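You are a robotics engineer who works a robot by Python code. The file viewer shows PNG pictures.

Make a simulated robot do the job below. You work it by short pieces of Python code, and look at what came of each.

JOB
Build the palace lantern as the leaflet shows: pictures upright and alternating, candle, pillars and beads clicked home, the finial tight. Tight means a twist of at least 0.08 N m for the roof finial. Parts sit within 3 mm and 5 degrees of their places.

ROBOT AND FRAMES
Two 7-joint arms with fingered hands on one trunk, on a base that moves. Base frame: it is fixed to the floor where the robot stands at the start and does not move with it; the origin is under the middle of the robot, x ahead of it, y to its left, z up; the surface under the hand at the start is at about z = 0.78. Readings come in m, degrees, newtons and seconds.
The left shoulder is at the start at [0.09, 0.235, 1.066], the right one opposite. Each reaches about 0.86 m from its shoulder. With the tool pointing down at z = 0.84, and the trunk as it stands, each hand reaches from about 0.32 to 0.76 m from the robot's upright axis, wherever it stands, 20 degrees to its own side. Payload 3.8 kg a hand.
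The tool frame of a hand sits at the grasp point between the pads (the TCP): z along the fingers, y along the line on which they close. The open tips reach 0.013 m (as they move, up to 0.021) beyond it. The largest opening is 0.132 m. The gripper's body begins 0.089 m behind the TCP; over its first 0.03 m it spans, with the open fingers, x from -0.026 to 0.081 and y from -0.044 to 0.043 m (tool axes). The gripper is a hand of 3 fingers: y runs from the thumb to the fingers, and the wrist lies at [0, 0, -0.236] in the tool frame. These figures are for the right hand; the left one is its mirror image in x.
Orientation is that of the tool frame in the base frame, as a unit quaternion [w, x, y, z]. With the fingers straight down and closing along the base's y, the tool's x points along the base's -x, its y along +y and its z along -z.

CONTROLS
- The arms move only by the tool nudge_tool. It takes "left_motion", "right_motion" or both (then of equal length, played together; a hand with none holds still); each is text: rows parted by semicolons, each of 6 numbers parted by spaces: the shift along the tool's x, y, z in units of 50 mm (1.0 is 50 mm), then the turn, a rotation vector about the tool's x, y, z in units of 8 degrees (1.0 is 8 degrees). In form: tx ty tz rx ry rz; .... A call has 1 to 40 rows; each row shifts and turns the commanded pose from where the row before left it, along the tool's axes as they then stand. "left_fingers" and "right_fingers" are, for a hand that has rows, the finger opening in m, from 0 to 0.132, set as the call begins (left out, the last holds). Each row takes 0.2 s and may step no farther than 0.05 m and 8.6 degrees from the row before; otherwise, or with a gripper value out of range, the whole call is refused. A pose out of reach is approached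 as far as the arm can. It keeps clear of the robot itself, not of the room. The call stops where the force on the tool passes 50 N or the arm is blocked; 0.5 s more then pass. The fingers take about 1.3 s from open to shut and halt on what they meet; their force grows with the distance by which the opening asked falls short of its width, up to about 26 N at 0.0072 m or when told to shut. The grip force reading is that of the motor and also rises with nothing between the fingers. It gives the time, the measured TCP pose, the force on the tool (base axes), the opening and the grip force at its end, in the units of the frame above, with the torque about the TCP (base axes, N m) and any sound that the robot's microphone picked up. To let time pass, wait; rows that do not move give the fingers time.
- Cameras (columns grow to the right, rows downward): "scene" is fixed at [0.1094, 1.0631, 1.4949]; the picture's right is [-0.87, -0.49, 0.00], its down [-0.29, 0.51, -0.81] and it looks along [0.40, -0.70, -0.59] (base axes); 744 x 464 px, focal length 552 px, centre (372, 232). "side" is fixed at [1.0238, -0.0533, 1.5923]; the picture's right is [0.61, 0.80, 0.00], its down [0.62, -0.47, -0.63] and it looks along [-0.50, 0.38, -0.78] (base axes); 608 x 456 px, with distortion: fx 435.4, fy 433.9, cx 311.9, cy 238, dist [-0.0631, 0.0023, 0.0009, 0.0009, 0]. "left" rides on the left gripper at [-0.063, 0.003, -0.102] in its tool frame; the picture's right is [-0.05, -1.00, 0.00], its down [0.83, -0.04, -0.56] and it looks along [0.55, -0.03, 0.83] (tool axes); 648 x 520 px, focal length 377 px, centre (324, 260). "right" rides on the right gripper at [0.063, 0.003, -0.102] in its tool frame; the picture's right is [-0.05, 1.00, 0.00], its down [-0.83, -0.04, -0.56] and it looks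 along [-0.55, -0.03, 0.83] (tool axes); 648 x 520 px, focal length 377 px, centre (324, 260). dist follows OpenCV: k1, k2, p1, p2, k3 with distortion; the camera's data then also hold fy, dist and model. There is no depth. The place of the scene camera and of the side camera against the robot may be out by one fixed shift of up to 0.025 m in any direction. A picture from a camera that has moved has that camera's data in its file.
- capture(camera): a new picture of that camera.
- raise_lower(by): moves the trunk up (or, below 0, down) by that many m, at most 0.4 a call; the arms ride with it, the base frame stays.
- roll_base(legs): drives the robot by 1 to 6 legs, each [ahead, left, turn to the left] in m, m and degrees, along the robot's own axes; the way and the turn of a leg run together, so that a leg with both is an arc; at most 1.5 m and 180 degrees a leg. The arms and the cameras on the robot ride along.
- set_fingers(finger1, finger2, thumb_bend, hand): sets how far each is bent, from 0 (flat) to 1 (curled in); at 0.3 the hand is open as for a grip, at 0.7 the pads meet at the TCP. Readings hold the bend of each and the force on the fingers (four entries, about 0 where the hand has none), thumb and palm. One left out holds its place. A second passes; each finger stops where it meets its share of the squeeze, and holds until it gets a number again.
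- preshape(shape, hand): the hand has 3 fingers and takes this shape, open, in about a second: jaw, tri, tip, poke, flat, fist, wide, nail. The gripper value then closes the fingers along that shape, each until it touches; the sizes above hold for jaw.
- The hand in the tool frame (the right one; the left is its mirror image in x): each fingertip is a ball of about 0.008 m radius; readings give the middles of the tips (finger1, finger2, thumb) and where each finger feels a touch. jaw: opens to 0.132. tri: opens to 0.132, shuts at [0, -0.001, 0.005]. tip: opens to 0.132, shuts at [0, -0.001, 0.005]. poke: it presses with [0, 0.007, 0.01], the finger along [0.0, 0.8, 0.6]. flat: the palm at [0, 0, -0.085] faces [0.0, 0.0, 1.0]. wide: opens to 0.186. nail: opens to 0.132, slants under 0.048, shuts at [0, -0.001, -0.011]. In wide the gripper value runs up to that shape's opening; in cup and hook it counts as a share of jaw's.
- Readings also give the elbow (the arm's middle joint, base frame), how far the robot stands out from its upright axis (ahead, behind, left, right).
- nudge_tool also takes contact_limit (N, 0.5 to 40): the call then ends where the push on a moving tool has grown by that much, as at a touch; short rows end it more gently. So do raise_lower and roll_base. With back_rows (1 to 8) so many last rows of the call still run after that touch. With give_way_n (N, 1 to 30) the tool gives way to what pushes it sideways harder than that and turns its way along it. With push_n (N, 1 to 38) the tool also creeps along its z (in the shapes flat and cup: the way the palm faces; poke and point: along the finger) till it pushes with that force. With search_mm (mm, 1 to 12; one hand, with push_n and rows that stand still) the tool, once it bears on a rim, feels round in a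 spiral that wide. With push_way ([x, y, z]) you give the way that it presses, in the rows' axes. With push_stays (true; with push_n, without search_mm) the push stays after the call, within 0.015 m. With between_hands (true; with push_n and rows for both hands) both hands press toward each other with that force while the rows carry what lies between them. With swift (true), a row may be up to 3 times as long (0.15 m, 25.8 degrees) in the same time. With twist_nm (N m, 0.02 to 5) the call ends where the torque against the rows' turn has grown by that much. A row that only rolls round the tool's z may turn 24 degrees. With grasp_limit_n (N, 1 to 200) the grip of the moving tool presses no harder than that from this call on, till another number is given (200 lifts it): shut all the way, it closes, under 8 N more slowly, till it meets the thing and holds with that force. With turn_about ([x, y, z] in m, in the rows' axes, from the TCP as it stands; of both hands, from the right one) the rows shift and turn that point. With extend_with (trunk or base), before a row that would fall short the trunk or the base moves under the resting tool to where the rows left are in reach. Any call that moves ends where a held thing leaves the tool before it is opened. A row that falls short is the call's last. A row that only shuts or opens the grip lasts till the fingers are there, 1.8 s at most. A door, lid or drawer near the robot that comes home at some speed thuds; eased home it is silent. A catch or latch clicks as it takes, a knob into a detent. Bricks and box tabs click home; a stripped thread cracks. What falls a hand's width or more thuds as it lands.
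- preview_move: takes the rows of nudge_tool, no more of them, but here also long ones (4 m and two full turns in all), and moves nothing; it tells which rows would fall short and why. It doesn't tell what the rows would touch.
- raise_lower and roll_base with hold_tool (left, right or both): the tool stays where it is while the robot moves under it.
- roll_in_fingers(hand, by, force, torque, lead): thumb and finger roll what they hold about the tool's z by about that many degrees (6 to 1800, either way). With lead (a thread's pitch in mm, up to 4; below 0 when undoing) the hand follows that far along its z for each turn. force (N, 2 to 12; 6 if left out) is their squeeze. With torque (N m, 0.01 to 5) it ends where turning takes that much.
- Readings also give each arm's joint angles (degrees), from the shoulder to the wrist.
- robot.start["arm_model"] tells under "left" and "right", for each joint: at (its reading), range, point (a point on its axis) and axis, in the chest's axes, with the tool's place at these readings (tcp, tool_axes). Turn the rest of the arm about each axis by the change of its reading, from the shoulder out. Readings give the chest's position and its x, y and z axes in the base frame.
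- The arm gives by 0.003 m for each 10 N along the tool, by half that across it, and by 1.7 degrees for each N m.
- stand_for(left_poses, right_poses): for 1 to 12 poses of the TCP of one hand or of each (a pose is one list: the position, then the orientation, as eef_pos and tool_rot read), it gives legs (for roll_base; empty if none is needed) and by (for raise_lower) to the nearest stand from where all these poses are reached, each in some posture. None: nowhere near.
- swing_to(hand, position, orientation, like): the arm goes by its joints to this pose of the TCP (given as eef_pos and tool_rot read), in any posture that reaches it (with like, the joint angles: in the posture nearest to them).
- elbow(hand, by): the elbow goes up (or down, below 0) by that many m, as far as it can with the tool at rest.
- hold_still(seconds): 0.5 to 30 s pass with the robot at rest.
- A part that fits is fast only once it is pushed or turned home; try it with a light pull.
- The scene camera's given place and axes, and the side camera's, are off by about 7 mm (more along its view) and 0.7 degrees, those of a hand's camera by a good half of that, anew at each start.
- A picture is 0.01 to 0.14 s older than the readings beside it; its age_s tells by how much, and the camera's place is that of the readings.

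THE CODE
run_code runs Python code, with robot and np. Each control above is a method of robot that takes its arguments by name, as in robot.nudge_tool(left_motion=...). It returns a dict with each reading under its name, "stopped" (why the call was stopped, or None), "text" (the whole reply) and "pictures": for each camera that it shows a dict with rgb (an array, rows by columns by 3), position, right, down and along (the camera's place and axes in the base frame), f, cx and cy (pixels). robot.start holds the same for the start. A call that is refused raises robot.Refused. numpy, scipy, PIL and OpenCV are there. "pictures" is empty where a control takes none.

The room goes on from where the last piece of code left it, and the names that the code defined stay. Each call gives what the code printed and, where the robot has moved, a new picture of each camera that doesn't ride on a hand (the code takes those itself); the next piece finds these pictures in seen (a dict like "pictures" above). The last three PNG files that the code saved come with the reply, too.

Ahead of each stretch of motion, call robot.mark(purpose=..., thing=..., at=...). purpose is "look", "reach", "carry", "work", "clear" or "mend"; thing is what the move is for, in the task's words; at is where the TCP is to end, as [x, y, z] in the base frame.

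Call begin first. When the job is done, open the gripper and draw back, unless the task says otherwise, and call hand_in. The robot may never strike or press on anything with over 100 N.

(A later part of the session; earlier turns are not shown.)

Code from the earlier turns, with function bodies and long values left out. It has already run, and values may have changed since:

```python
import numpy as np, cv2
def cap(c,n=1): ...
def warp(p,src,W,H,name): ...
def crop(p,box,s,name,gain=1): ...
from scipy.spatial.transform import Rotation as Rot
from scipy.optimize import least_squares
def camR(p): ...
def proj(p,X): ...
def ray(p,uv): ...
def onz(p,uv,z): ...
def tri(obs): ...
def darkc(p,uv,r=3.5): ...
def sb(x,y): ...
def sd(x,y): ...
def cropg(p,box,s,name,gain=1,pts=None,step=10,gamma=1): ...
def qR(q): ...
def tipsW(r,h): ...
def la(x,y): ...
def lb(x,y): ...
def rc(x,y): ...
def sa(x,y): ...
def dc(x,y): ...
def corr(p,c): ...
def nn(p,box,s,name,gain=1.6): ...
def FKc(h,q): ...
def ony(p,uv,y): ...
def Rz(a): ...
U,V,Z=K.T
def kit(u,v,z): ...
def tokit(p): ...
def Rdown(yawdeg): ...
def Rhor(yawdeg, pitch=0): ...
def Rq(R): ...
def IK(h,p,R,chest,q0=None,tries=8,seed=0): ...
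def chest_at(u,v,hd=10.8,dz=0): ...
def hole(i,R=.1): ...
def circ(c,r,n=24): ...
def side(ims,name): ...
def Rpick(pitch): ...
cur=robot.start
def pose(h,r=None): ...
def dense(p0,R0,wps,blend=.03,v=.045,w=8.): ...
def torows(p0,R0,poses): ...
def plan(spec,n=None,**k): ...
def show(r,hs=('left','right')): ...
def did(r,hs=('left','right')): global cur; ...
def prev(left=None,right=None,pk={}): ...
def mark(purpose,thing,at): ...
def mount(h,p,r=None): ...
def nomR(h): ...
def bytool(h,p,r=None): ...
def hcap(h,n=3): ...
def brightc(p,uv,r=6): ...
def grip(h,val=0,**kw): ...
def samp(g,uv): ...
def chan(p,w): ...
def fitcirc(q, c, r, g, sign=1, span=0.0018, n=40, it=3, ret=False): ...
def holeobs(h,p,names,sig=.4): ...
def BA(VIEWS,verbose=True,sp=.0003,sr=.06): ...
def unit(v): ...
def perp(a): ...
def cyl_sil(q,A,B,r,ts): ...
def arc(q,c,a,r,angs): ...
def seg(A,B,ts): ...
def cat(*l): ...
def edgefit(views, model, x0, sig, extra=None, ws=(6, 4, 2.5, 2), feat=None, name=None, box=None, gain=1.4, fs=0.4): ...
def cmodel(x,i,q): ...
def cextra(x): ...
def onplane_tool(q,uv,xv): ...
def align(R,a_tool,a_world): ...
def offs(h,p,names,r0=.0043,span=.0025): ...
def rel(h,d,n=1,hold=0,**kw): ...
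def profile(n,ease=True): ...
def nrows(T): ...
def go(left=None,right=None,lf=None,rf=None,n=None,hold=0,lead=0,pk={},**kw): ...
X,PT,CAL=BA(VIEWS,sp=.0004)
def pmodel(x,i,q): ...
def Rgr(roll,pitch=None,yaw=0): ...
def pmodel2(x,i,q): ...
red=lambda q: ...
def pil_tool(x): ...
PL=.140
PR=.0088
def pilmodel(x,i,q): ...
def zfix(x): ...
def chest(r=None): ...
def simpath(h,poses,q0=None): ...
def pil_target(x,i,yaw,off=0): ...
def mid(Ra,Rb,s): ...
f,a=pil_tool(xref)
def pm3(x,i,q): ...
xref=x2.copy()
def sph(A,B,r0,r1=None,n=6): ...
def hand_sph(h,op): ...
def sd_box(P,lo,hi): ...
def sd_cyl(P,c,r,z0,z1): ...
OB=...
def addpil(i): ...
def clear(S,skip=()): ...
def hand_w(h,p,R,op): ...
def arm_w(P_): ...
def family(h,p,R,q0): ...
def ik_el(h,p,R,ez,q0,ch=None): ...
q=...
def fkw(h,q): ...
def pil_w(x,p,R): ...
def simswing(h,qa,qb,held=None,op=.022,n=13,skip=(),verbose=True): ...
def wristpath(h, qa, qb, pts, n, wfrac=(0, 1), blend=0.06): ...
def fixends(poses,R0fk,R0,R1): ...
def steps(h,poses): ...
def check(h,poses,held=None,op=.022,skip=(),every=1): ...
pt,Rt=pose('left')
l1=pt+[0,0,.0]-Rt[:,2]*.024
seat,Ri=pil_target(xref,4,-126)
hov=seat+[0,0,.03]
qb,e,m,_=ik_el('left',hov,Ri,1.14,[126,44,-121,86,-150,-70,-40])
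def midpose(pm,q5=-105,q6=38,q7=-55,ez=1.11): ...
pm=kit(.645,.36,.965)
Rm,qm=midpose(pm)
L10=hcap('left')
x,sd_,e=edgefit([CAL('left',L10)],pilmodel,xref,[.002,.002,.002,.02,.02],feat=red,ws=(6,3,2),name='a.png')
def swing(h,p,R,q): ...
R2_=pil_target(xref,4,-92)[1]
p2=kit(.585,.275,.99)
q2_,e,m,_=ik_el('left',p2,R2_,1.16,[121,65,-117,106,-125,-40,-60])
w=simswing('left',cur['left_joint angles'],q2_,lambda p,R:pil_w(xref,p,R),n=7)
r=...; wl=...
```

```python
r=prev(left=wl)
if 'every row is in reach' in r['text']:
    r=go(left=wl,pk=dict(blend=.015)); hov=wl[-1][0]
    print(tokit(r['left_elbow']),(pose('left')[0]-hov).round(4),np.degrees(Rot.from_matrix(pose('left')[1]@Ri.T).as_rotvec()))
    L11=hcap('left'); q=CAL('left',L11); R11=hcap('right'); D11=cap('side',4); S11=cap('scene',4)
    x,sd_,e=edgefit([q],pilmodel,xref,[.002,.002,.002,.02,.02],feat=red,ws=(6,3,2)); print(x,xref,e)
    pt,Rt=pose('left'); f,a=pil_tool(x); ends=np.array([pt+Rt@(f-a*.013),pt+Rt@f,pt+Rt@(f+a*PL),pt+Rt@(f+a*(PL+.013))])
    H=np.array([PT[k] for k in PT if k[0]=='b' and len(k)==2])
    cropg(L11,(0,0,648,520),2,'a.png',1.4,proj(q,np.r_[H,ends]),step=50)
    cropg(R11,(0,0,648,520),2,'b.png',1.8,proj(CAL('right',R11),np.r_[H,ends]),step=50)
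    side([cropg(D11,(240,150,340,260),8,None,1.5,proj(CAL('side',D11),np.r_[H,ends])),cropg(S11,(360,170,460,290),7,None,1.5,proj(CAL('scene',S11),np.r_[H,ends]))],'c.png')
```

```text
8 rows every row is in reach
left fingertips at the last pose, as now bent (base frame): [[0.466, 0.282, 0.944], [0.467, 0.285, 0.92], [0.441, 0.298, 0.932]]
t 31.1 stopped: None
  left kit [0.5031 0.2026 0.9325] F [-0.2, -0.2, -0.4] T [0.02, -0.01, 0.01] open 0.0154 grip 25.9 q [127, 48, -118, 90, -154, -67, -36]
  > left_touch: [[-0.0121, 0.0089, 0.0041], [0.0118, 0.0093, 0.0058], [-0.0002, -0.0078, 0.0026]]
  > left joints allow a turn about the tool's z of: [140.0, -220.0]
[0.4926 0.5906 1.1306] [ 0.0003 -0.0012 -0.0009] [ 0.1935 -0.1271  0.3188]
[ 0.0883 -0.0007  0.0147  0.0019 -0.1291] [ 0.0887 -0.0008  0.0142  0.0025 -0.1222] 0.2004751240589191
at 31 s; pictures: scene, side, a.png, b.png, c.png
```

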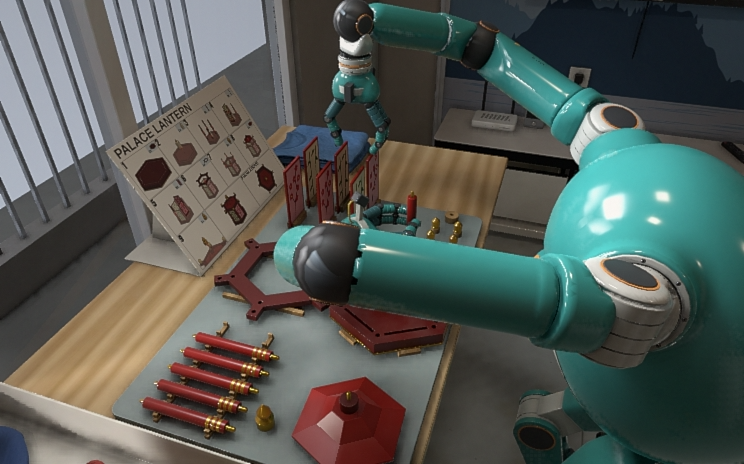

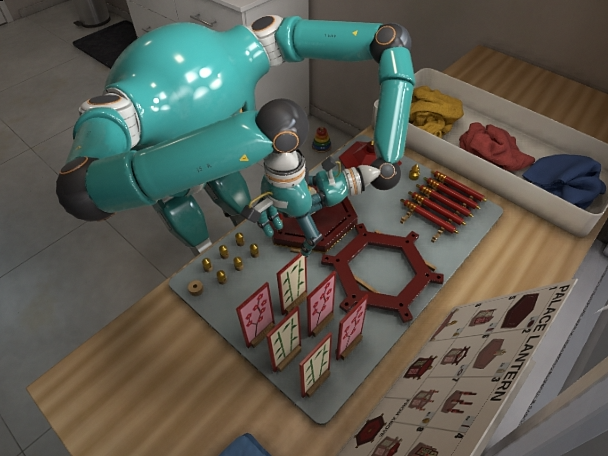

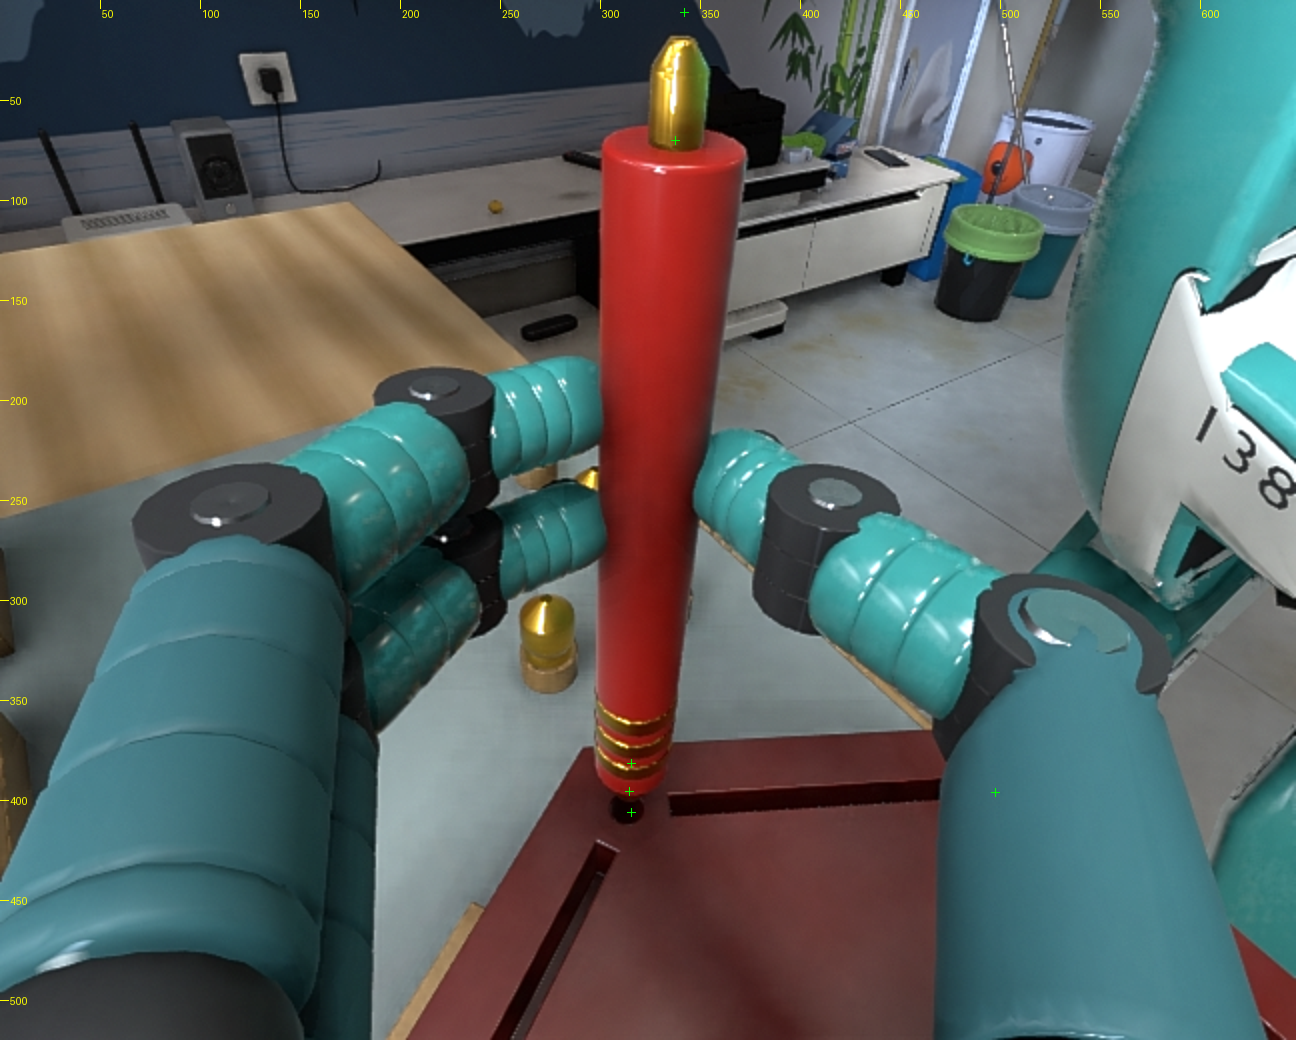

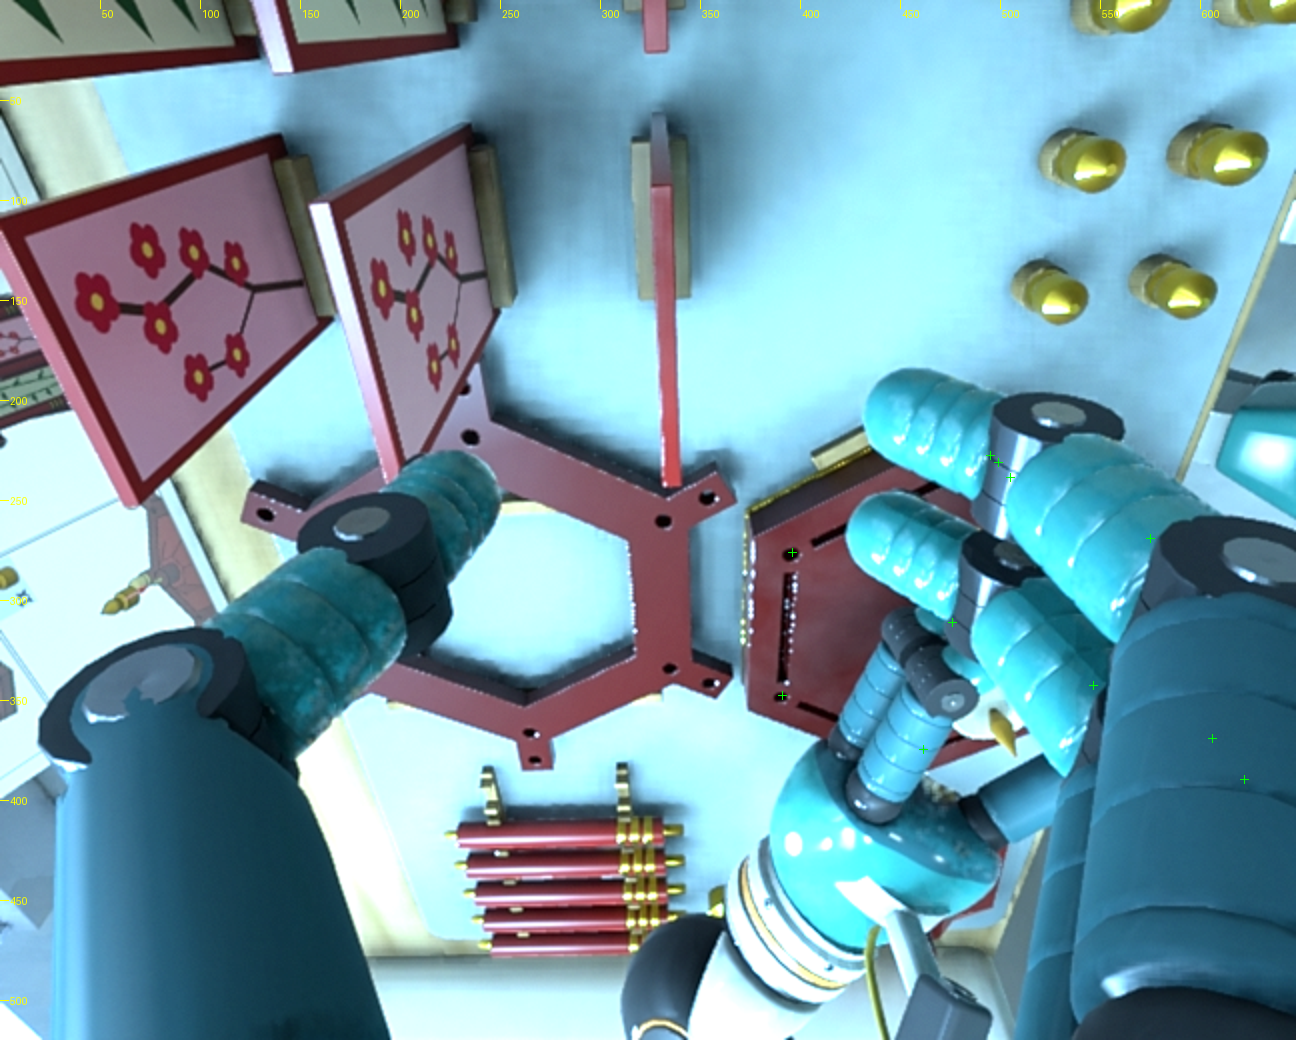

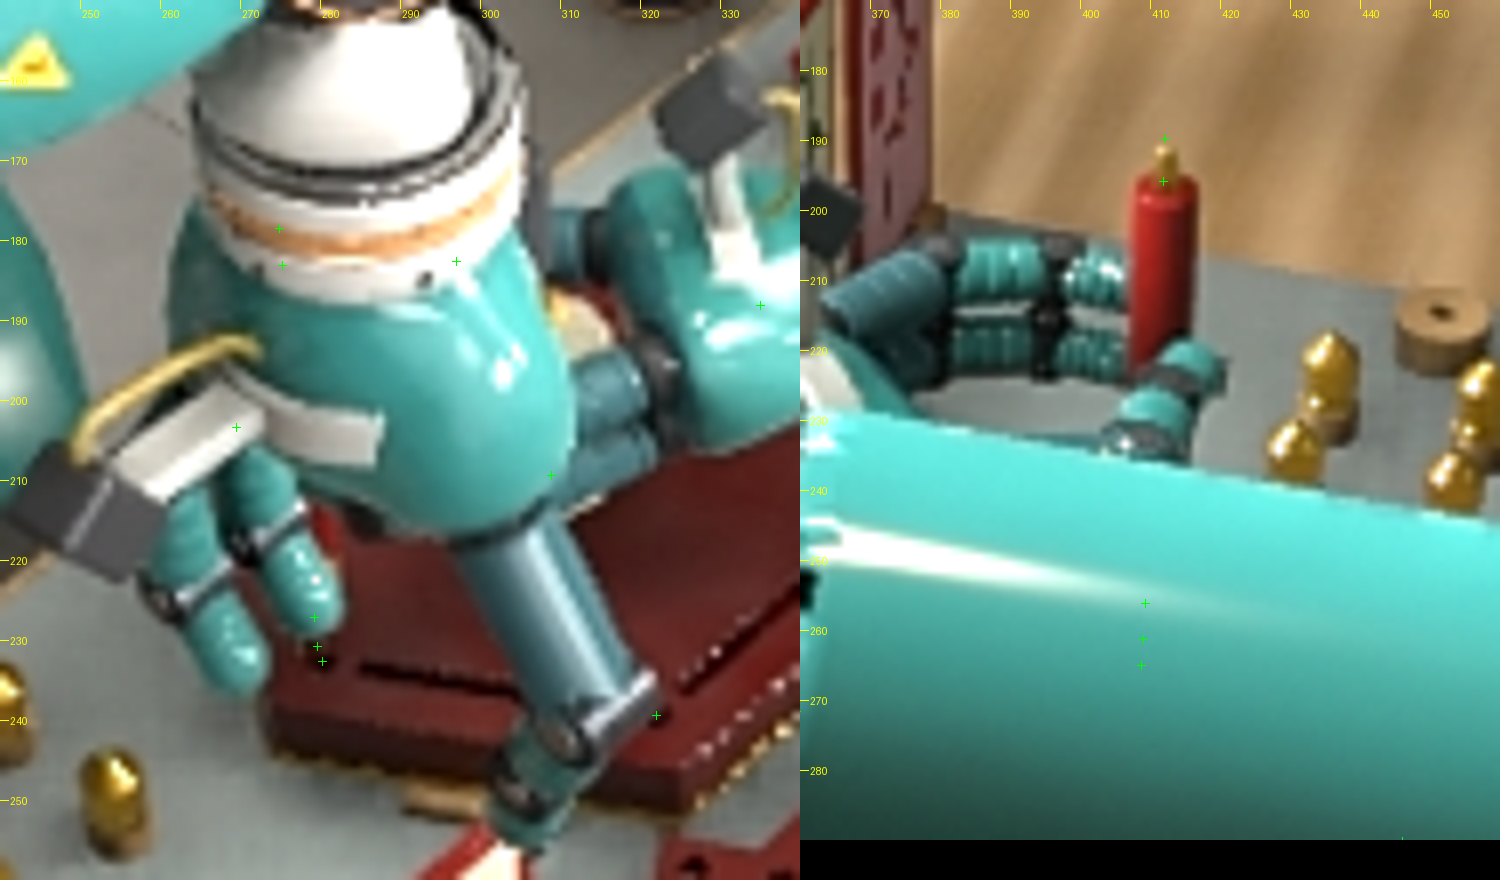

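```python
DZ={'left':.001,'right':.001}
def holefit(h,p,c0,r0=.0043,angs=np.linspace(-115,115,24),name=None,ws=(5,3,2)):
    q=CAL(h,p)
    x,sd_,e=edgefit([q],lambda x,i,q:arc(q,np.r_[x[:2],c0[2]],Z,x[2],angs),[c0[0],c0[1],r0],[.003,.003,.0002],feat=lambda q:np.log(chan(q,[1,0,0])+10)*60,ws=ws,name=name,gain=2.5)
    print(' hole off (kit, mm)',(tokit(np.r_[x[:2]-c0[:2],0])*1e3).round(2),'r',round(x[2]*1e3,2),'e',round(e,2)); return np.r_[x[:2],c0[2]]
hw=holefit('left',L11,PT['b4']+[0,0,DZ['left']],name='a.png')
xin=(x+xref)/2; f,a=pil_tool(xin); pt,Rt=pose('left'); R_=align(Rt,a,Z); print('tilt',np.degrees(Rot.from_matrix(R_@Rt.T).as_rotvec()))
tg=hw-R_@f; print('to go',tokit(tg-pt))
mark('work','pillar',tg)
r=go(left=[(tg+[0,0,.016],R_,.004),(tg+[0,0,-.002],R_,.004)],pk=dict(blend=.002),contact_limit=7)
print(tokit(pose('left')[0]-tg))
```

```text
hole off (kit, mm) [ 0.6  -1.13  0.  ] r 4.23 e 0.12
tilt [-0.011   0.0603 -0.    ]
to go [ 0.0005  0.0001 -0.0203]
t 33.3 stopped: stopped in row 7 (left hand): the force on the tool changed by as much as was asked; the commanded pose now lies on the row's line, as far along as the tool got | heard: snap
  left kit [0.5033 0.2039 0.9124] F [-0.2, 0.3, 1.2] T [0.03, 0.03, 0.01] open 0.0154 grip 25.8 q [126, 46, -121, 88, -152, -68, -40]
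  > left_touch: [[-0.0115, 0.0093, 0.0037], [0.0118, 0.0087, 0.0047], [0.0003, -0.009, 0.0034]]
  > left joints allow a turn about the tool's z of: [140.0, -220.0]
  > heard: snap
  > stopped in row 7 (left hand): the force on the tool changed by as much as was asked; the commanded pose now lies on the row's line, as far along as the tool got
[-0.0002  0.0012  0.0002]
at 33 s; pictures: scene, side, a.png
```

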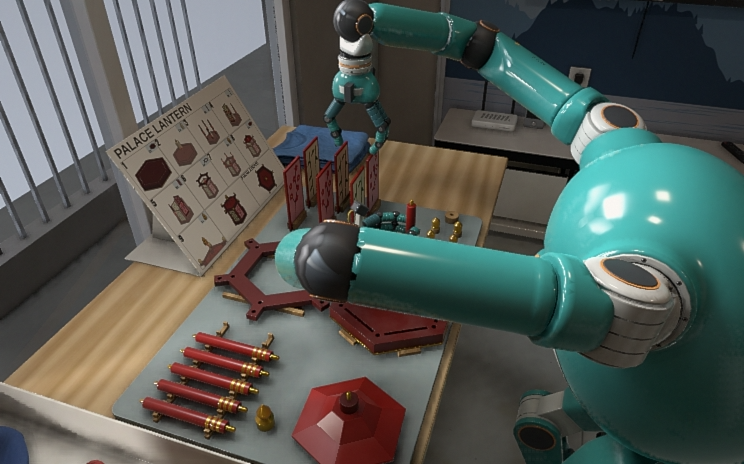

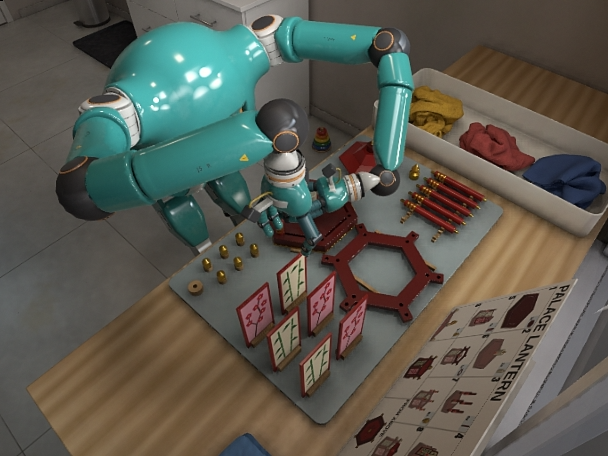

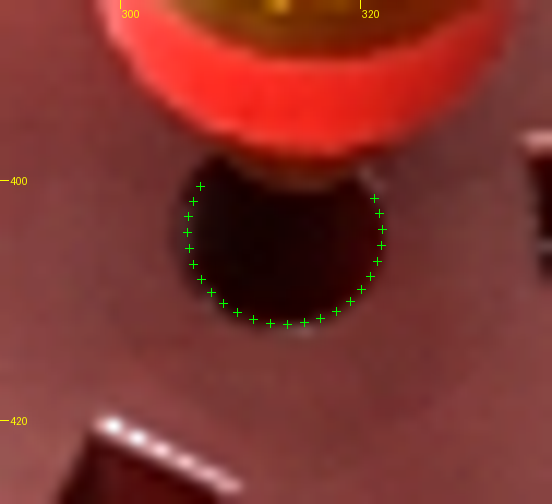

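```python
r=rel('left',[0,0,.0017],1,hold=2)
L12=hcap('left'); q=CAL('left',L12)
x,sd_,e=edgefit([q],pilmodel,xref,[.002,.002,.002,.02,.02],feat=red,ws=(6,3,2)); pt,Rt=pose('left'); f,a=pil_tool(x); print(tokit(pt+Rt@f),tokit(PT['b4']),tokit(Rt@a))
cropg(L12,(250,300,400,450),6,'a.png',2)
```

```text
t 34.0 stopped: None
  left kit [0.5034 0.2038 0.9126] F [-1.3, 1.6, -1.9] T [0.0, 0.01, -0.02] open 0.0154 grip 25.8 q [126, 46, -121, 88, -152, -68, -40]
  > left_mean force: [-1.48, 1.74, -2.07]
  > left_touch: [[-0.0117, 0.0078, 0.004], [0.0111, 0.0093, 0.0049], [0.0002, -0.009, 0.0031]]
  > right_mean force: [-0.04, -0.19, 0.0]
  > left joints allow a turn about the tool's z of: [140.0, -220.0]
[0.5015 0.2022 0.8231] [0.5006 0.2015 0.8216] [-0.0052 -0.0059  1.    ]
at 34 s; pictures: scene, side, a.png
```

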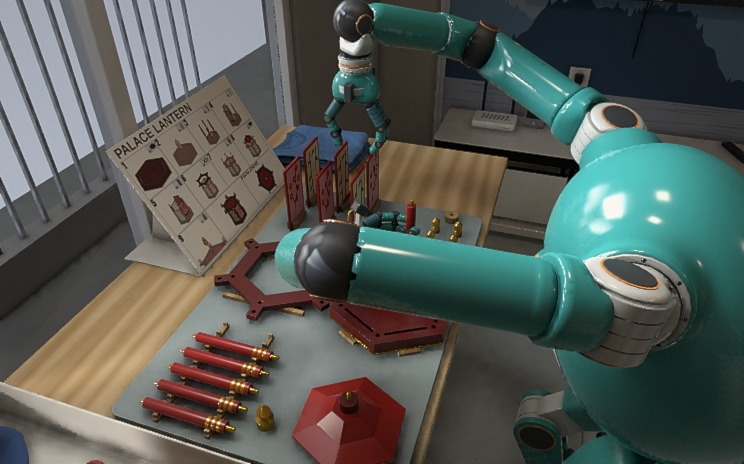

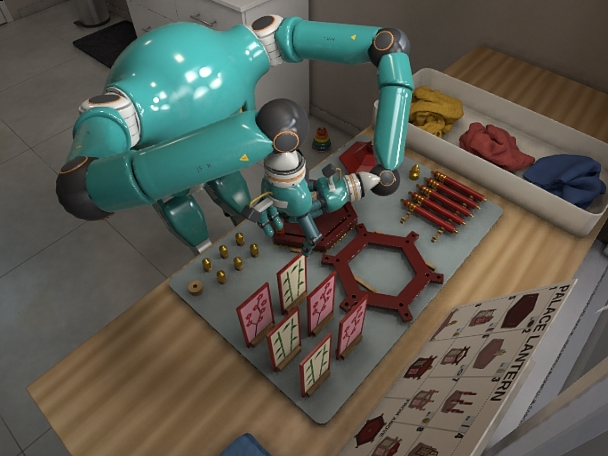

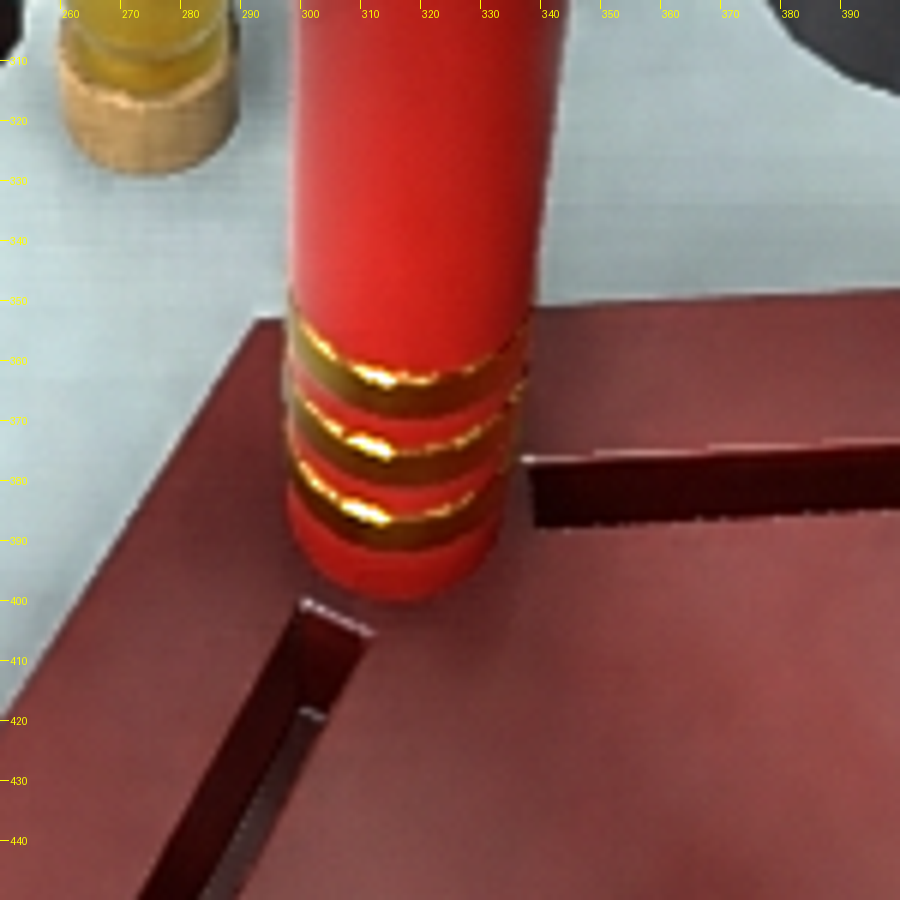

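```python
addpil(4)
PV=[.4554,.4914,.5272,.563,.5988,.6346]; PZ=.8108
def rack(k): OB['rack']=lambda P,k=k:sd_box(P,[.645,PV[k]-.009,.78],[.813,.645,.821])
def pick_target(k,v=None,yaw=0,roll=20,u=.750):
    Rg=Rgr(roll,yaw=yaw); return kit(u,PV[k] if v is None else v,PZ)-Rg@np.array([0,-.001,.0045]),Rg
pt,Rt=pose('left')
wl=[(pt-Rt[:,2]*.022+[0,0,.02],Rt,.02),(kit(.575,.285,.99),pil_target(xref,4,-100)[1])]
pl=plan({'left':wl})['left']; check('left',pl,op=.024); qa=simpath('left',pl)[-1][0]
tg,Rg=pick_target(1)
for pm,q6 in [(kit(.66,.39,.96),45),(kit(.69,.43,.93),62),(kit(.72,.46,.9),80)]:
    Rm,qm=midpose(pm,-100,q6,-55,1.1); print(qm.round(0)); print(simswing('left',qa,qm,n=7))
```

```text
0 [0.507 0.209 0.92 ] [ 130.   44. -126.   88. -148.  -70.  -42.] e0 el1.14 (4, 'pil4') (97, 'ring') 
1 [0.515 0.22  0.933] [ 132.   45. -128.   87. -147.  -73.  -42.] e0 el1.15 (10, 'pil4') (110, 'ring') 
2 [0.528 0.235 0.947] [ 133.   50. -129.   91. -146.  -70.  -42.] e0 el1.16 (24, 'pil4') (123, 'rack') 
3 [0.544 0.252 0.962] [ 135.   56. -128.   95. -144.  -65.  -41.] e0 el1.17 (42, 'pil4') (133, 'rack') 
4 [0.561 0.269 0.977] [ 136.   62. -128.   99. -143.  -60.  -40.] e0 el1.18 (64, 'pil4') (148, 'rack') 
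5 [0.572 0.282 0.987] [ 137.   66. -128.  101. -142.  -56.  -39.] e0 el1.18 (78, 'candle') (152, 'finial') 
6 [0.575 0.285 0.99 ] [ 137.   68. -127.  102. -142.  -55.  -39.] e0 el1.18 (82, 'candle') (153, 'roof') 
[ 100.   84.  -60.  122. -100.   45.  -55.]
0.00 [0.575 0.285 0.99 ] [(82, 'candle'), (153, 'roof')]
0.17 [0.619 0.267 1.   ] [(101, 'candle'), (152, 'roof')]
0.33 [0.658 0.269 1.004] [(124, 'pil4'), (155, 'roof')]
0.50 [0.684 0.286 1.001] [(143, 'P1'), (160, 'roof')]
0.67 [0.694 0.315 0.991] [(151, 'candle'), (169, 'roof')]
0.83 [0.686 0.35  0.976] [(137, 'ring'), (181, 'roof')]
1.00 [0.66 0.39 0.96] [(122, 'ring'), (183, 'tray')]
(82, 'candle')
[ 105.   78.  -64.  113. -100.   62.  -55.]
0.00 [0.575 0.285 0.99 ] [(82, 'candle'), (153, 'roof')]
0.17 [0.636 0.267 0.993] [(105, 'candle'), (158, 'roof')]
0.33 [0.688 0.273 0.991] [(128, 'P1'), (164, 'roof')]
0.50 [0.724 0.298 0.981] [(145, 'ring'), (172, 'roof')]
0.67 [0.736 0.336 0.964] [(127, 'ring'), (180, 'roof')]
0.83 [0.724 0.381 0.945] [(109, 'ring'), (188, 'tray')]
1.00 [0.69 0.43 0.93] [(94, 'rack'), (181, 'tray')]
(82, 'candle')
[ 111.   67.  -70.   97. -100.   80.  -55.]
0.00 [0.575 0.285 0.99 ] [(82, 'candle'), (153, 'roof')]
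0.17 [0.659 0.266 0.985] [(115, 'candle'), (166, 'roof')]
0.33 [0.73  0.277 0.977] [(125, 'P2'), (177, 'roof')]
0.50 [0.777 0.313 0.96 ] [(125, 'ring'), (185, 'roof')]
0.67 [0.79  0.361 0.937] [(102, 'ring'), (191, 'roof')]
0.83 [0.769 0.412 0.913] [(82, 'ring'), (194, 'roof')]
1.00 [0.72 0.46 0.9 ] [(64, 'rack'), (184, 'tray')]
(64, 'rack')
at 34 s; pictures: none, as the robot has not moved
```

```python
def back_to_rack(wl,k,pm=None):
    mark('clear','pillar',wl[-1][0])
    r=go(left=wl,lf=.027,lead=1)
    tg,Rg=pick_target(k)
    pm=kit(.69,.43+(PV[k]-PV[1])*.5,.93) if pm is None else pm; Rm,qm=midpose(pm,-100,62,-57,1.1)
    w=simswing('left',cur['left_joint angles'],qm,n=9,verbose=False); print('swing clearance',w)
    assert w[0]>20
    mark('reach','pillar',tg)
    r=swing('left',pm,Rm,qm)
    return to_hover(k)
def to_hover(k):
    tg,Rg=pick_target(k)
    wl=[(tg-Rg[:,2]*.05,Rg),(tg-Rg[:,2]*.02,Rg,.025)]
    pl=plan({'left':wl},blend=.02)['left']; w=min(clear(hand_w('left',p,R,.022),('rack',)) for p,R in pl); w2=min(clear(hand_w('left',p,R,.022)) for p,R in pl[:-2]); print(w,w2); assert w[0]>8
    r=go(left=wl,lf=.021,hold=1,pk=dict(blend=.02))
    return look_pick(k)
def look_pick(k):
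    global LP
    LP=hcap('left'); q=CAL('left',LP); print(cur['left_fingertips'])
    def m(x,i,q):
        A=kit(x[2],x[0],x[3]); B=kit(x[2]+PL,x[1],x[3]); a=unit(B-A)
        return cat(cyl_sil(q,A,B,PR,np.r_[np.linspace(.25,.75,10),.88,.92,.96]),arc(q,A+a*.0005,a,PR-.0003,[-70,-55,-40,40,55,70]),arc(q,B-a*.0003,a,PR-.0005,[105,120,135,225,240,255]))
    x,sd_,e=edgefit([q],m,[PV[k],PV[k],.6618,PZ],[.002,.002,.002,.0003],ws=(8,5,3,2),feat=red); print('pillar',x,e)
    cropg(LP,(0,0,648,520),1.6,'a.png',1.3,proj(q,np.r_[m(x,0,q)[0],tipsW(cur,'left')]),step=50); return x
xk=back_to_rack(wl,1); rack(2)
```

```text
t 36.8 stopped: None
  left kit [0.5756 0.2846 0.9918] F [0.7, -0.8, 0.4] T [-0.01, -0.01, -0.02] open 0.0267 grip 0.1 q [134, 69, -123, 102, -146, -54, -36]
  > left joints allow a turn about the tool's z of: [150.0, -220.0]
swing clearance (84, 'candle')
t 40.2 stopped: None
  left kit [0.6902 0.4296 0.9304] F [-0.3, 0.3, 0.1] T [0.03, -0.03, -0.04] open 0.0267 grip 0.1 q [105, 78, -63, 112, -100, 62, -57]
(25, 'table') (23, 'rack')
t 42.6 stopped: None
  left kit [0.7534 0.4844 0.8341] F [0.1, -0.2, -0.7] T [0.02, 0.01, 0.01] open 0.0213 grip 0.1 q [116, 34, -82, 38, -98, 103, -61]
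  > left joints allow a turn about the tool's z of: [110.0, -230.0]
[[-0.0115, 0.0187, 0.0061], [0.0117, 0.0178, 0.0048], [-0.0008, -0.0203, 0.004]]
pillar [0.4904 0.4902 0.6618 0.8105] 0.16226952281863774
at 43 s; pictures: scene, side, a.png
```

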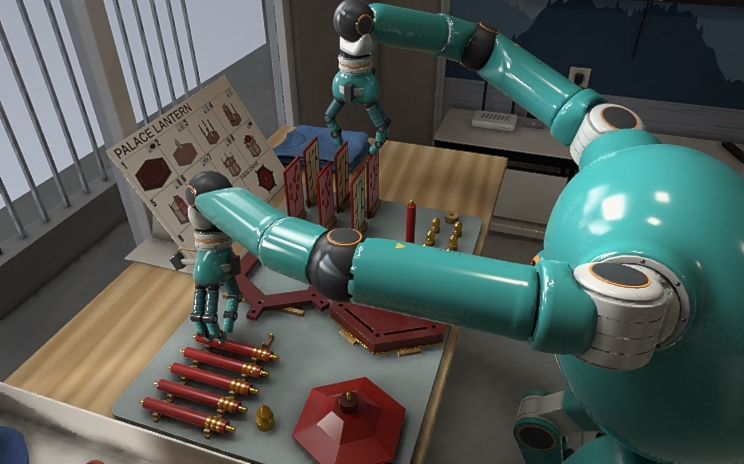

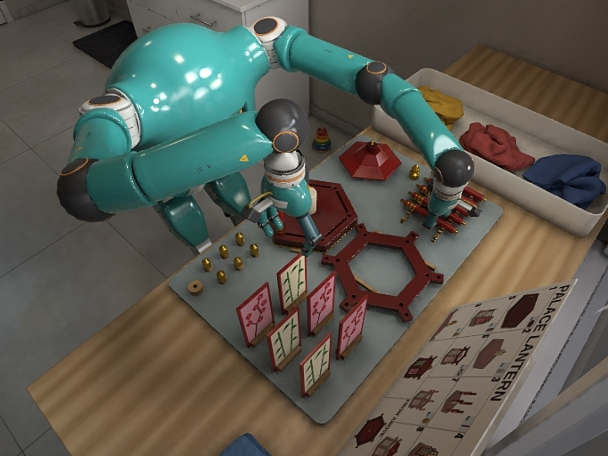

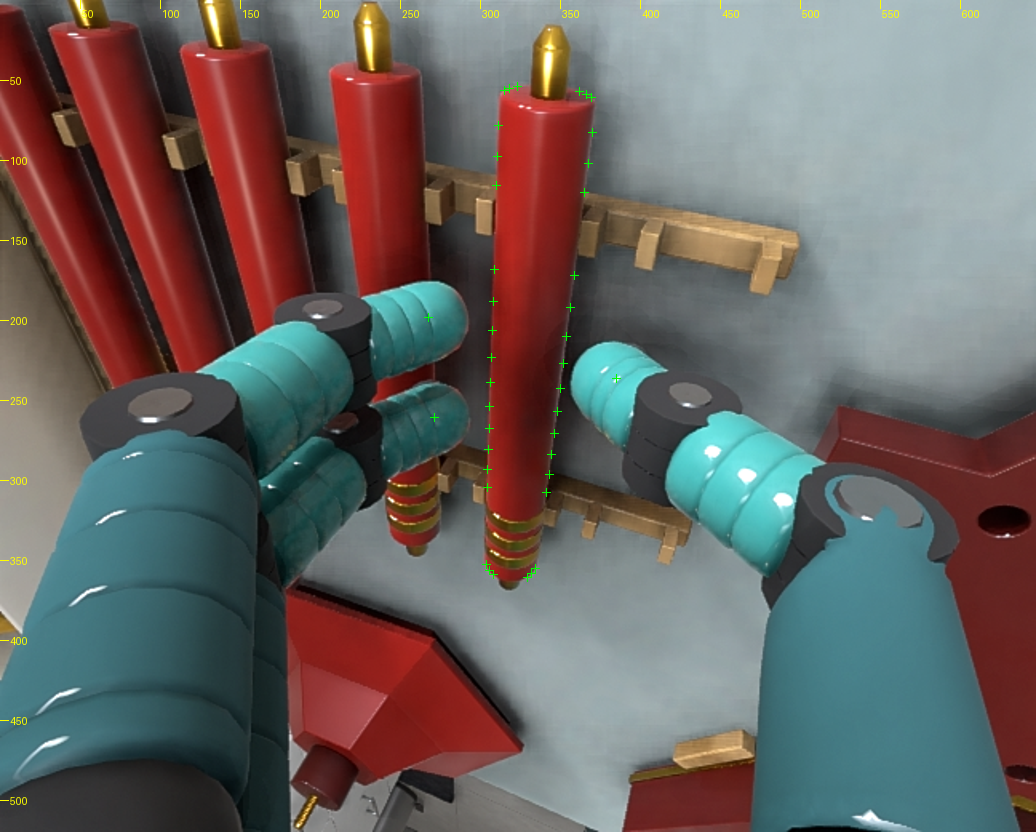

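```python
def grab(k,xk):
    global xin,LG
    v=xk[0]+(xk[1]-xk[0])*.63; tg,Rg=pick_target(k,v,np.degrees((xk[1]-xk[0])/PL))
    r=go(left=[(tg-Rg[:,2]*.012,Rg,.007),(tg,Rg,.006)],contact_limit=3,pk=dict(blend=.002))
    assert r['stopped'] is None
    r=grip('left',0); print(r['left_fingertips'],r['left_finger forces'])
    LG=hcap('left'); xin,sd_,e=edgefit([CAL('left',LG)],pilmodel,xref,[.003,.002,.002,.02,.02],feat=red,ws=(10,6,3,2),name='a.png'); print('in hand',xin,e)
def plan_carry(i,yaw,pm,p2,yaw2,via=[],ez=1.16,ez2=1.16):
    seat,Ri=pil_target(xin,i,yaw,np.array([0,0,DZ['left']])); pt,Rt=pose('left'); l1=pt-Rt[:,2]*.024
    Rm,qm=midpose(pm); held=lambda p,R:pil_w(xin,p,R)
    w1=[(l1,Rt,.025),(pm*.45+l1*.55+[0,0,.018],mid(Rt,Rm,.35)),(pm,Rm)]
    pl=plan({'left':w1})['left']; qa=simpath('left',pl)[-1][0]
    print('rows 1',len(pl),min(clear(held(p,R)) for p,R in pl[2:]),min(clear(hand_w('left',p,R,.016)) for p,R in pl[2:]))
    R2_=pil_target(xin,i,yaw2)[1]; q2_,e,m,_=ik_el('left',p2,R2_,ez2,[121,75,-117,116,-125,-40,-60]); print('swing end',q2_.round(0),round(e,1),round(m))
    print('swing',simswing('left',qa,q2_,held,n=9,verbose=False))
    w3=[(v,Ri) for v in via]+[(seat+[0,0,.05],Ri),(seat+[0,0,.022],Ri,.02)]
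    f,T=dense(p2,R2_,w3,blend=.015); pl=[f(s*T) for s in profile(nrows(T))]+[(seat,Ri)]
    sim=simpath('left',pl,q2_)
    print('rows 3',len(pl),min(clear(held(p,R),('base',)) for p,R in pl),min(clear(hand_w('left',p,R,.027)) for p,R in pl),min(clear(arm_w(s[2])) for s in sim),'end',sim[-1][0].round(0),'err',round(max(s[1] for s in sim),1))
    return dict(i=i,seat=seat,Ri=Ri,w1=w1,p2=p2,R2=R2_,q2=q2_,w3=w3)
grab(1,xk)
CP=plan_carry(5,-90,kit(.655,.39,.965),kit(.595,.285,.99),-86)
```

```text
t 44.0 stopped: None
  left kit [0.7497 0.4884 0.8146] F [0.3, -0.8, -0.2] T [0.03, 0.0, 0.05] open 0.0213 grip 0.0 q [114, 35, -82, 40, -98, 101, -60]
  > left joints allow a turn about the tool's z of: [110.0, -230.0]
t 45.2 stopped: None
  left kit [0.7496 0.4885 0.8147] F [0.8, -0.6, -0.8] T [-0.02, 0.04, 0.03] open 0.0147 grip 25.8 q [114, 35, -82, 40, -98, 101, -60]
  > left_mean force: [0.18, -0.06, 0.53]
  > left_touch: [[-0.0108, 0.0097, 0.0034], [0.0113, 0.0089, 0.0057], [-0.0004, -0.0091, 0.0038]]
  > right_mean force: [-0.14, -0.02, -0.03]
  > left joints allow a turn about the tool's z of: [110.0, -230.0]
[[-0.0114, 0.0142, 0.0051], [0.0116, 0.0136, 0.0053], [-0.0003, -0.0149, 0.0032]] [11.8, 11.8, 0.0, 0.0, 23.6, 0.1]
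in hand [ 0.0873 -0.0001  0.0156 -0.0073 -0.1306] 0.21978690718680566
rows 1 13 (45, 'rack') (47, 'ring')
swing end [ 130.   76. -116.  112. -139.  -36.  -41.] 0.0 25
swing (62, 'ring')
rows 3 5 (10, 'ring') (22, 'candle') (84, 'roof') end [ 119.   66. -113.  106. -138.  -38.  -50.] err 0.0
at 45 s; pictures: scene, side, a.png
```

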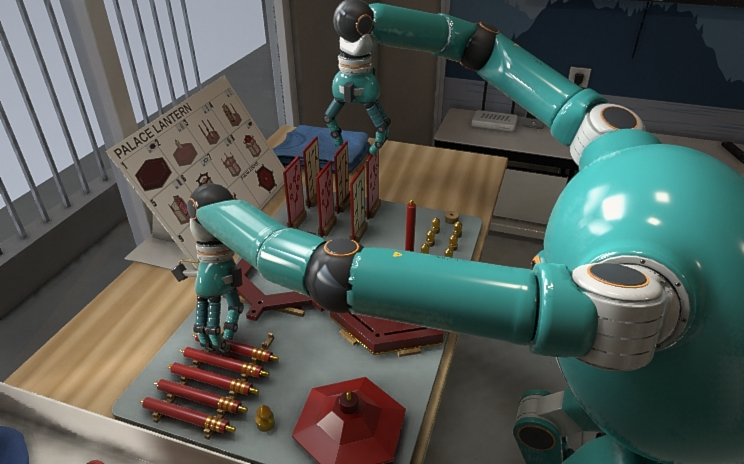

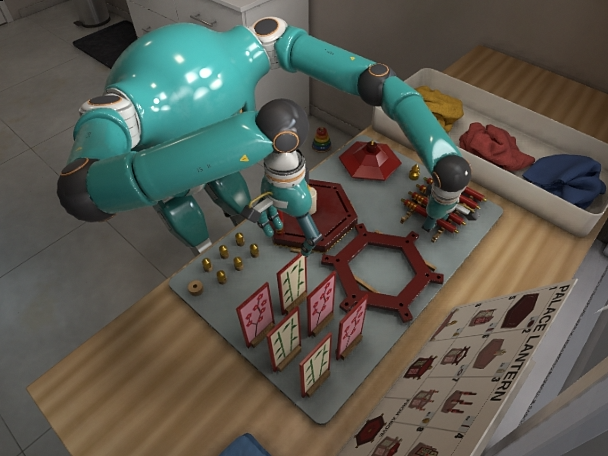

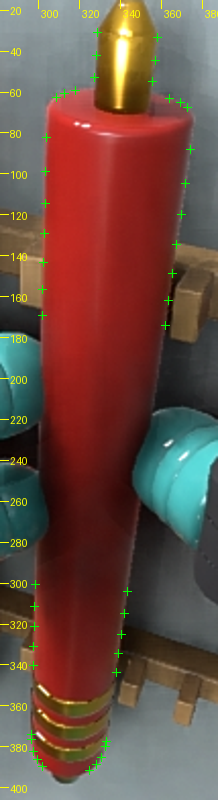

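```python
def do_carry(CP):
    global xin,hw,LH
    mark('carry','pillar',CP['seat'])
    r=go(left=CP['w1']); assert r['stopped'] is None
    w=simswing('left',cur['left_joint angles'],CP['q2'],lambda p,R:pil_w(xin,p,R),n=9,verbose=False); print('swing clearance',w); assert w[0]>20
    r=swing('left',CP['p2'],CP['R2'],CP['q2']); assert r['stopped'] is None and r['left_joint angles'][5]<-10
    finish_carry(CP)
def finish_carry(CP):
    global xin,hw,LH
    r=go(left=CP['w3'],hold=1,pk=dict(blend=.015)); print('elbow',tokit(r['left_elbow']),'off',(pose('left')[0]-CP['w3'][-1][0]).round(4))
    LH=hcap('left'); q=CAL('left',LH)
    x,sd_,e=edgefit([q],pilmodel,xin,[.002,.002,.002,.02,.02],feat=red,ws=(6,3,2)); print('in hand',x,xin,e)
    if np.abs(x[:3]-xin[:3]).max()<.001: x=(x+xin)/2
    xin=x; hw=holefit('left',LH,PT[f"b{CP['i']}"]+[0,0,DZ['left']])
    pt,Rt=pose('left'); f,a=pil_tool(xin)
    side([cropg(LH,(0,0,648,520),1.5,None,1.4,proj(q,pilmodel(xin,0,q)[0]),step=50),cropg(LH,(280,360,350,440),9,None,2.5,proj(q,np.r_[circ(hw,.0043),[pt+Rt@(f-a*.012)]]))],'a.png')
def insert():
    f,a=pil_tool(xin); pt,Rt=pose('left'); R_=align(Rt,a,Z); tg=hw-R_@f; print('to go',tokit(tg-pt))
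    mark('work','pillar',tg)
    r=go(left=[(tg+[0,0,.016],R_,.004),(tg+[0,0,-.002],R_,.004)],pk=dict(blend=.002),contact_limit=7); print('end',tokit(pose('left')[0]-tg))
    if 'snap' in r['text']:
        fz=r['left_contact_force'][2]
        r=rel('left',[0,0,.0012+max(fz,0)*.00045],1,hold=2); return True
    return False
do_carry(CP)
```

```text
t 48.4 stopped: None
  left kit [0.6562 0.3902 0.9639] F [-0.8, -0.5, -0.8] T [-0.01, -0.02, 0.02] open 0.0147 grip 25.8 q [96, 85, -56, 125, -105, 42, -56]
  > left_touch: [[-0.0106, 0.0099, 0.0041], [0.0113, 0.0096, 0.005], [-0.0002, -0.0093, 0.004]]
  > left joints allow a turn about the tool's z of: [120.0, -270.0]
swing clearance (62, 'ring')
t 51.8 stopped: None
  left kit [0.5944 0.2848 0.99  ] F [-0.3, 0.2, -0.6] T [-0.02, 0.01, -0.05] open 0.0147 grip 26.5 q [126, 76, -112, 111, -142, -34, -39]
  > left_touch: [[-0.0109, 0.0089, 0.0044], [0.0119, 0.0085, 0.0048], [-0.0005, -0.0086, 0.0042]]
t 52.9 stopped: None
  left kit [0.588  0.2538 0.933 ] F [0.4, -0.1, 0.0] T [0.0, 0.02, 0.0] open 0.0146 grip 26.1 q [118, 68, -109, 106, -141, -37, -45]
  > left_touch: [[-0.0107, 0.0087, 0.0042], [0.0105, 0.0078, 0.005], [0.0, -0.0086, 0.0032]]
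  > left joints allow a turn about the tool's z of: [140.0, -230.0]
elbow [0.4393 0.6971 1.1155] off [ 0.0004 -0.0016 -0.0002]
in hand [ 0.0868 -0.      0.0175 -0.008  -0.15  ] [ 0.0873 -0.0001  0.0156 -0.0073 -0.1306] 0.1250520274082649
 hole off (kit, mm) [-0.   -0.26  0.  ] r 4.2 e 0.11
at 53 s; pictures: scene, side, a.png
```

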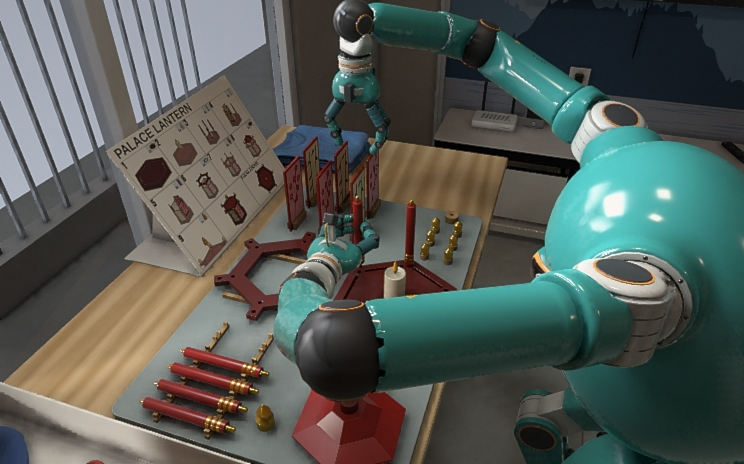

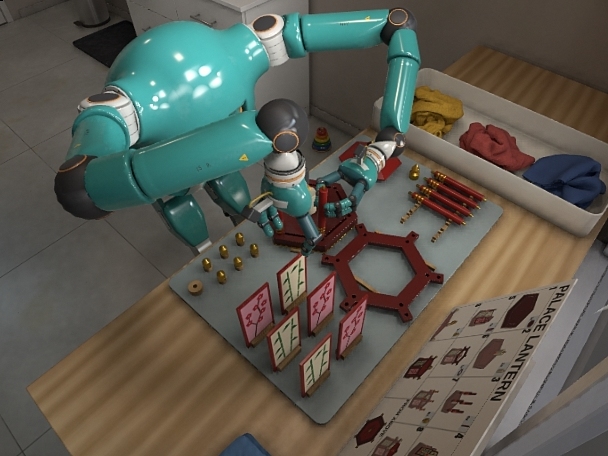

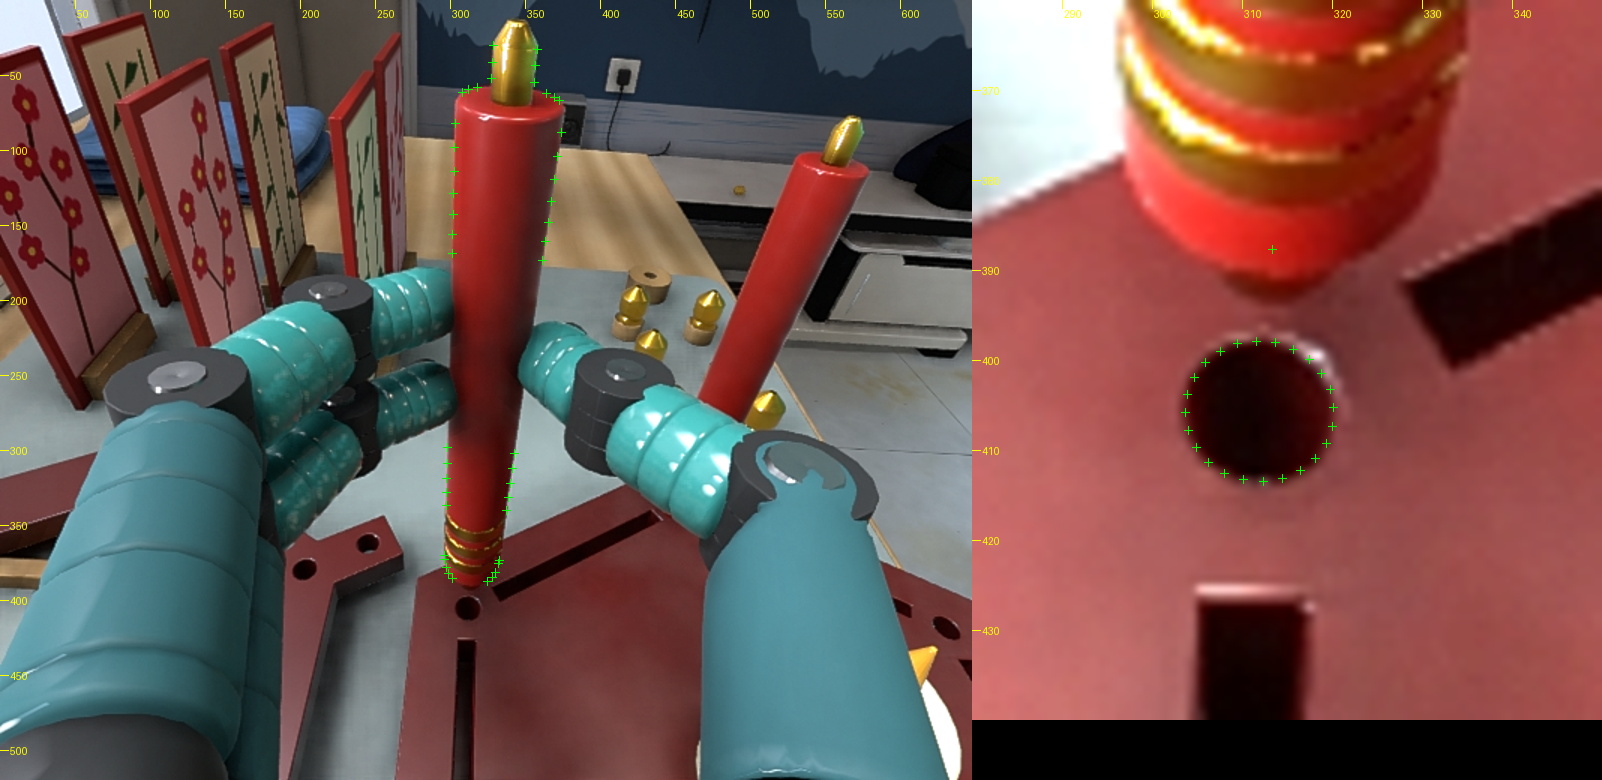

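```python
ok=insert(); print(ok)
```

```text
to go [-0.0001  0.0016 -0.022 ]
t 54.9 stopped: None | heard: snap
  left kit [0.5872 0.2575 0.9122] F [-0.8, -0.3, 6.6] T [0.01, 0.0, 0.03] open 0.0146 grip 26.3 q [118, 66, -112, 105, -140, -37, -48]
  > left_touch: [[-0.0109, 0.0095, 0.0041], [0.0103, 0.0078, 0.0052], [-0.0003, -0.0084, 0.0045]]
  > left joints allow a turn about the tool's z of: [140.0, -240.0]
  > heard: snap
end [-0.0007  0.0021  0.0012]
t 55.5 stopped: None
  left kit [0.5871 0.2577 0.9126] F [-1.0, -0.1, -1.1] T [0.06, -0.04, -0.02] open 0.0146 grip 26.1 q [119, 67, -112, 106, -140, -36, -47]
  > left_mean force: [-0.73, -0.39, -1.03]
  > left_touch: [[-0.0111, 0.009, 0.0041], [0.0119, 0.0071, 0.005], [-0.0004, -0.0088, 0.0035]]
  > right_mean force: [0.08, -0.16, -0.18]
  > left joints allow a turn about the tool's z of: [140.0, -240.0]
True
at 56 s; pictures: scene, side
```

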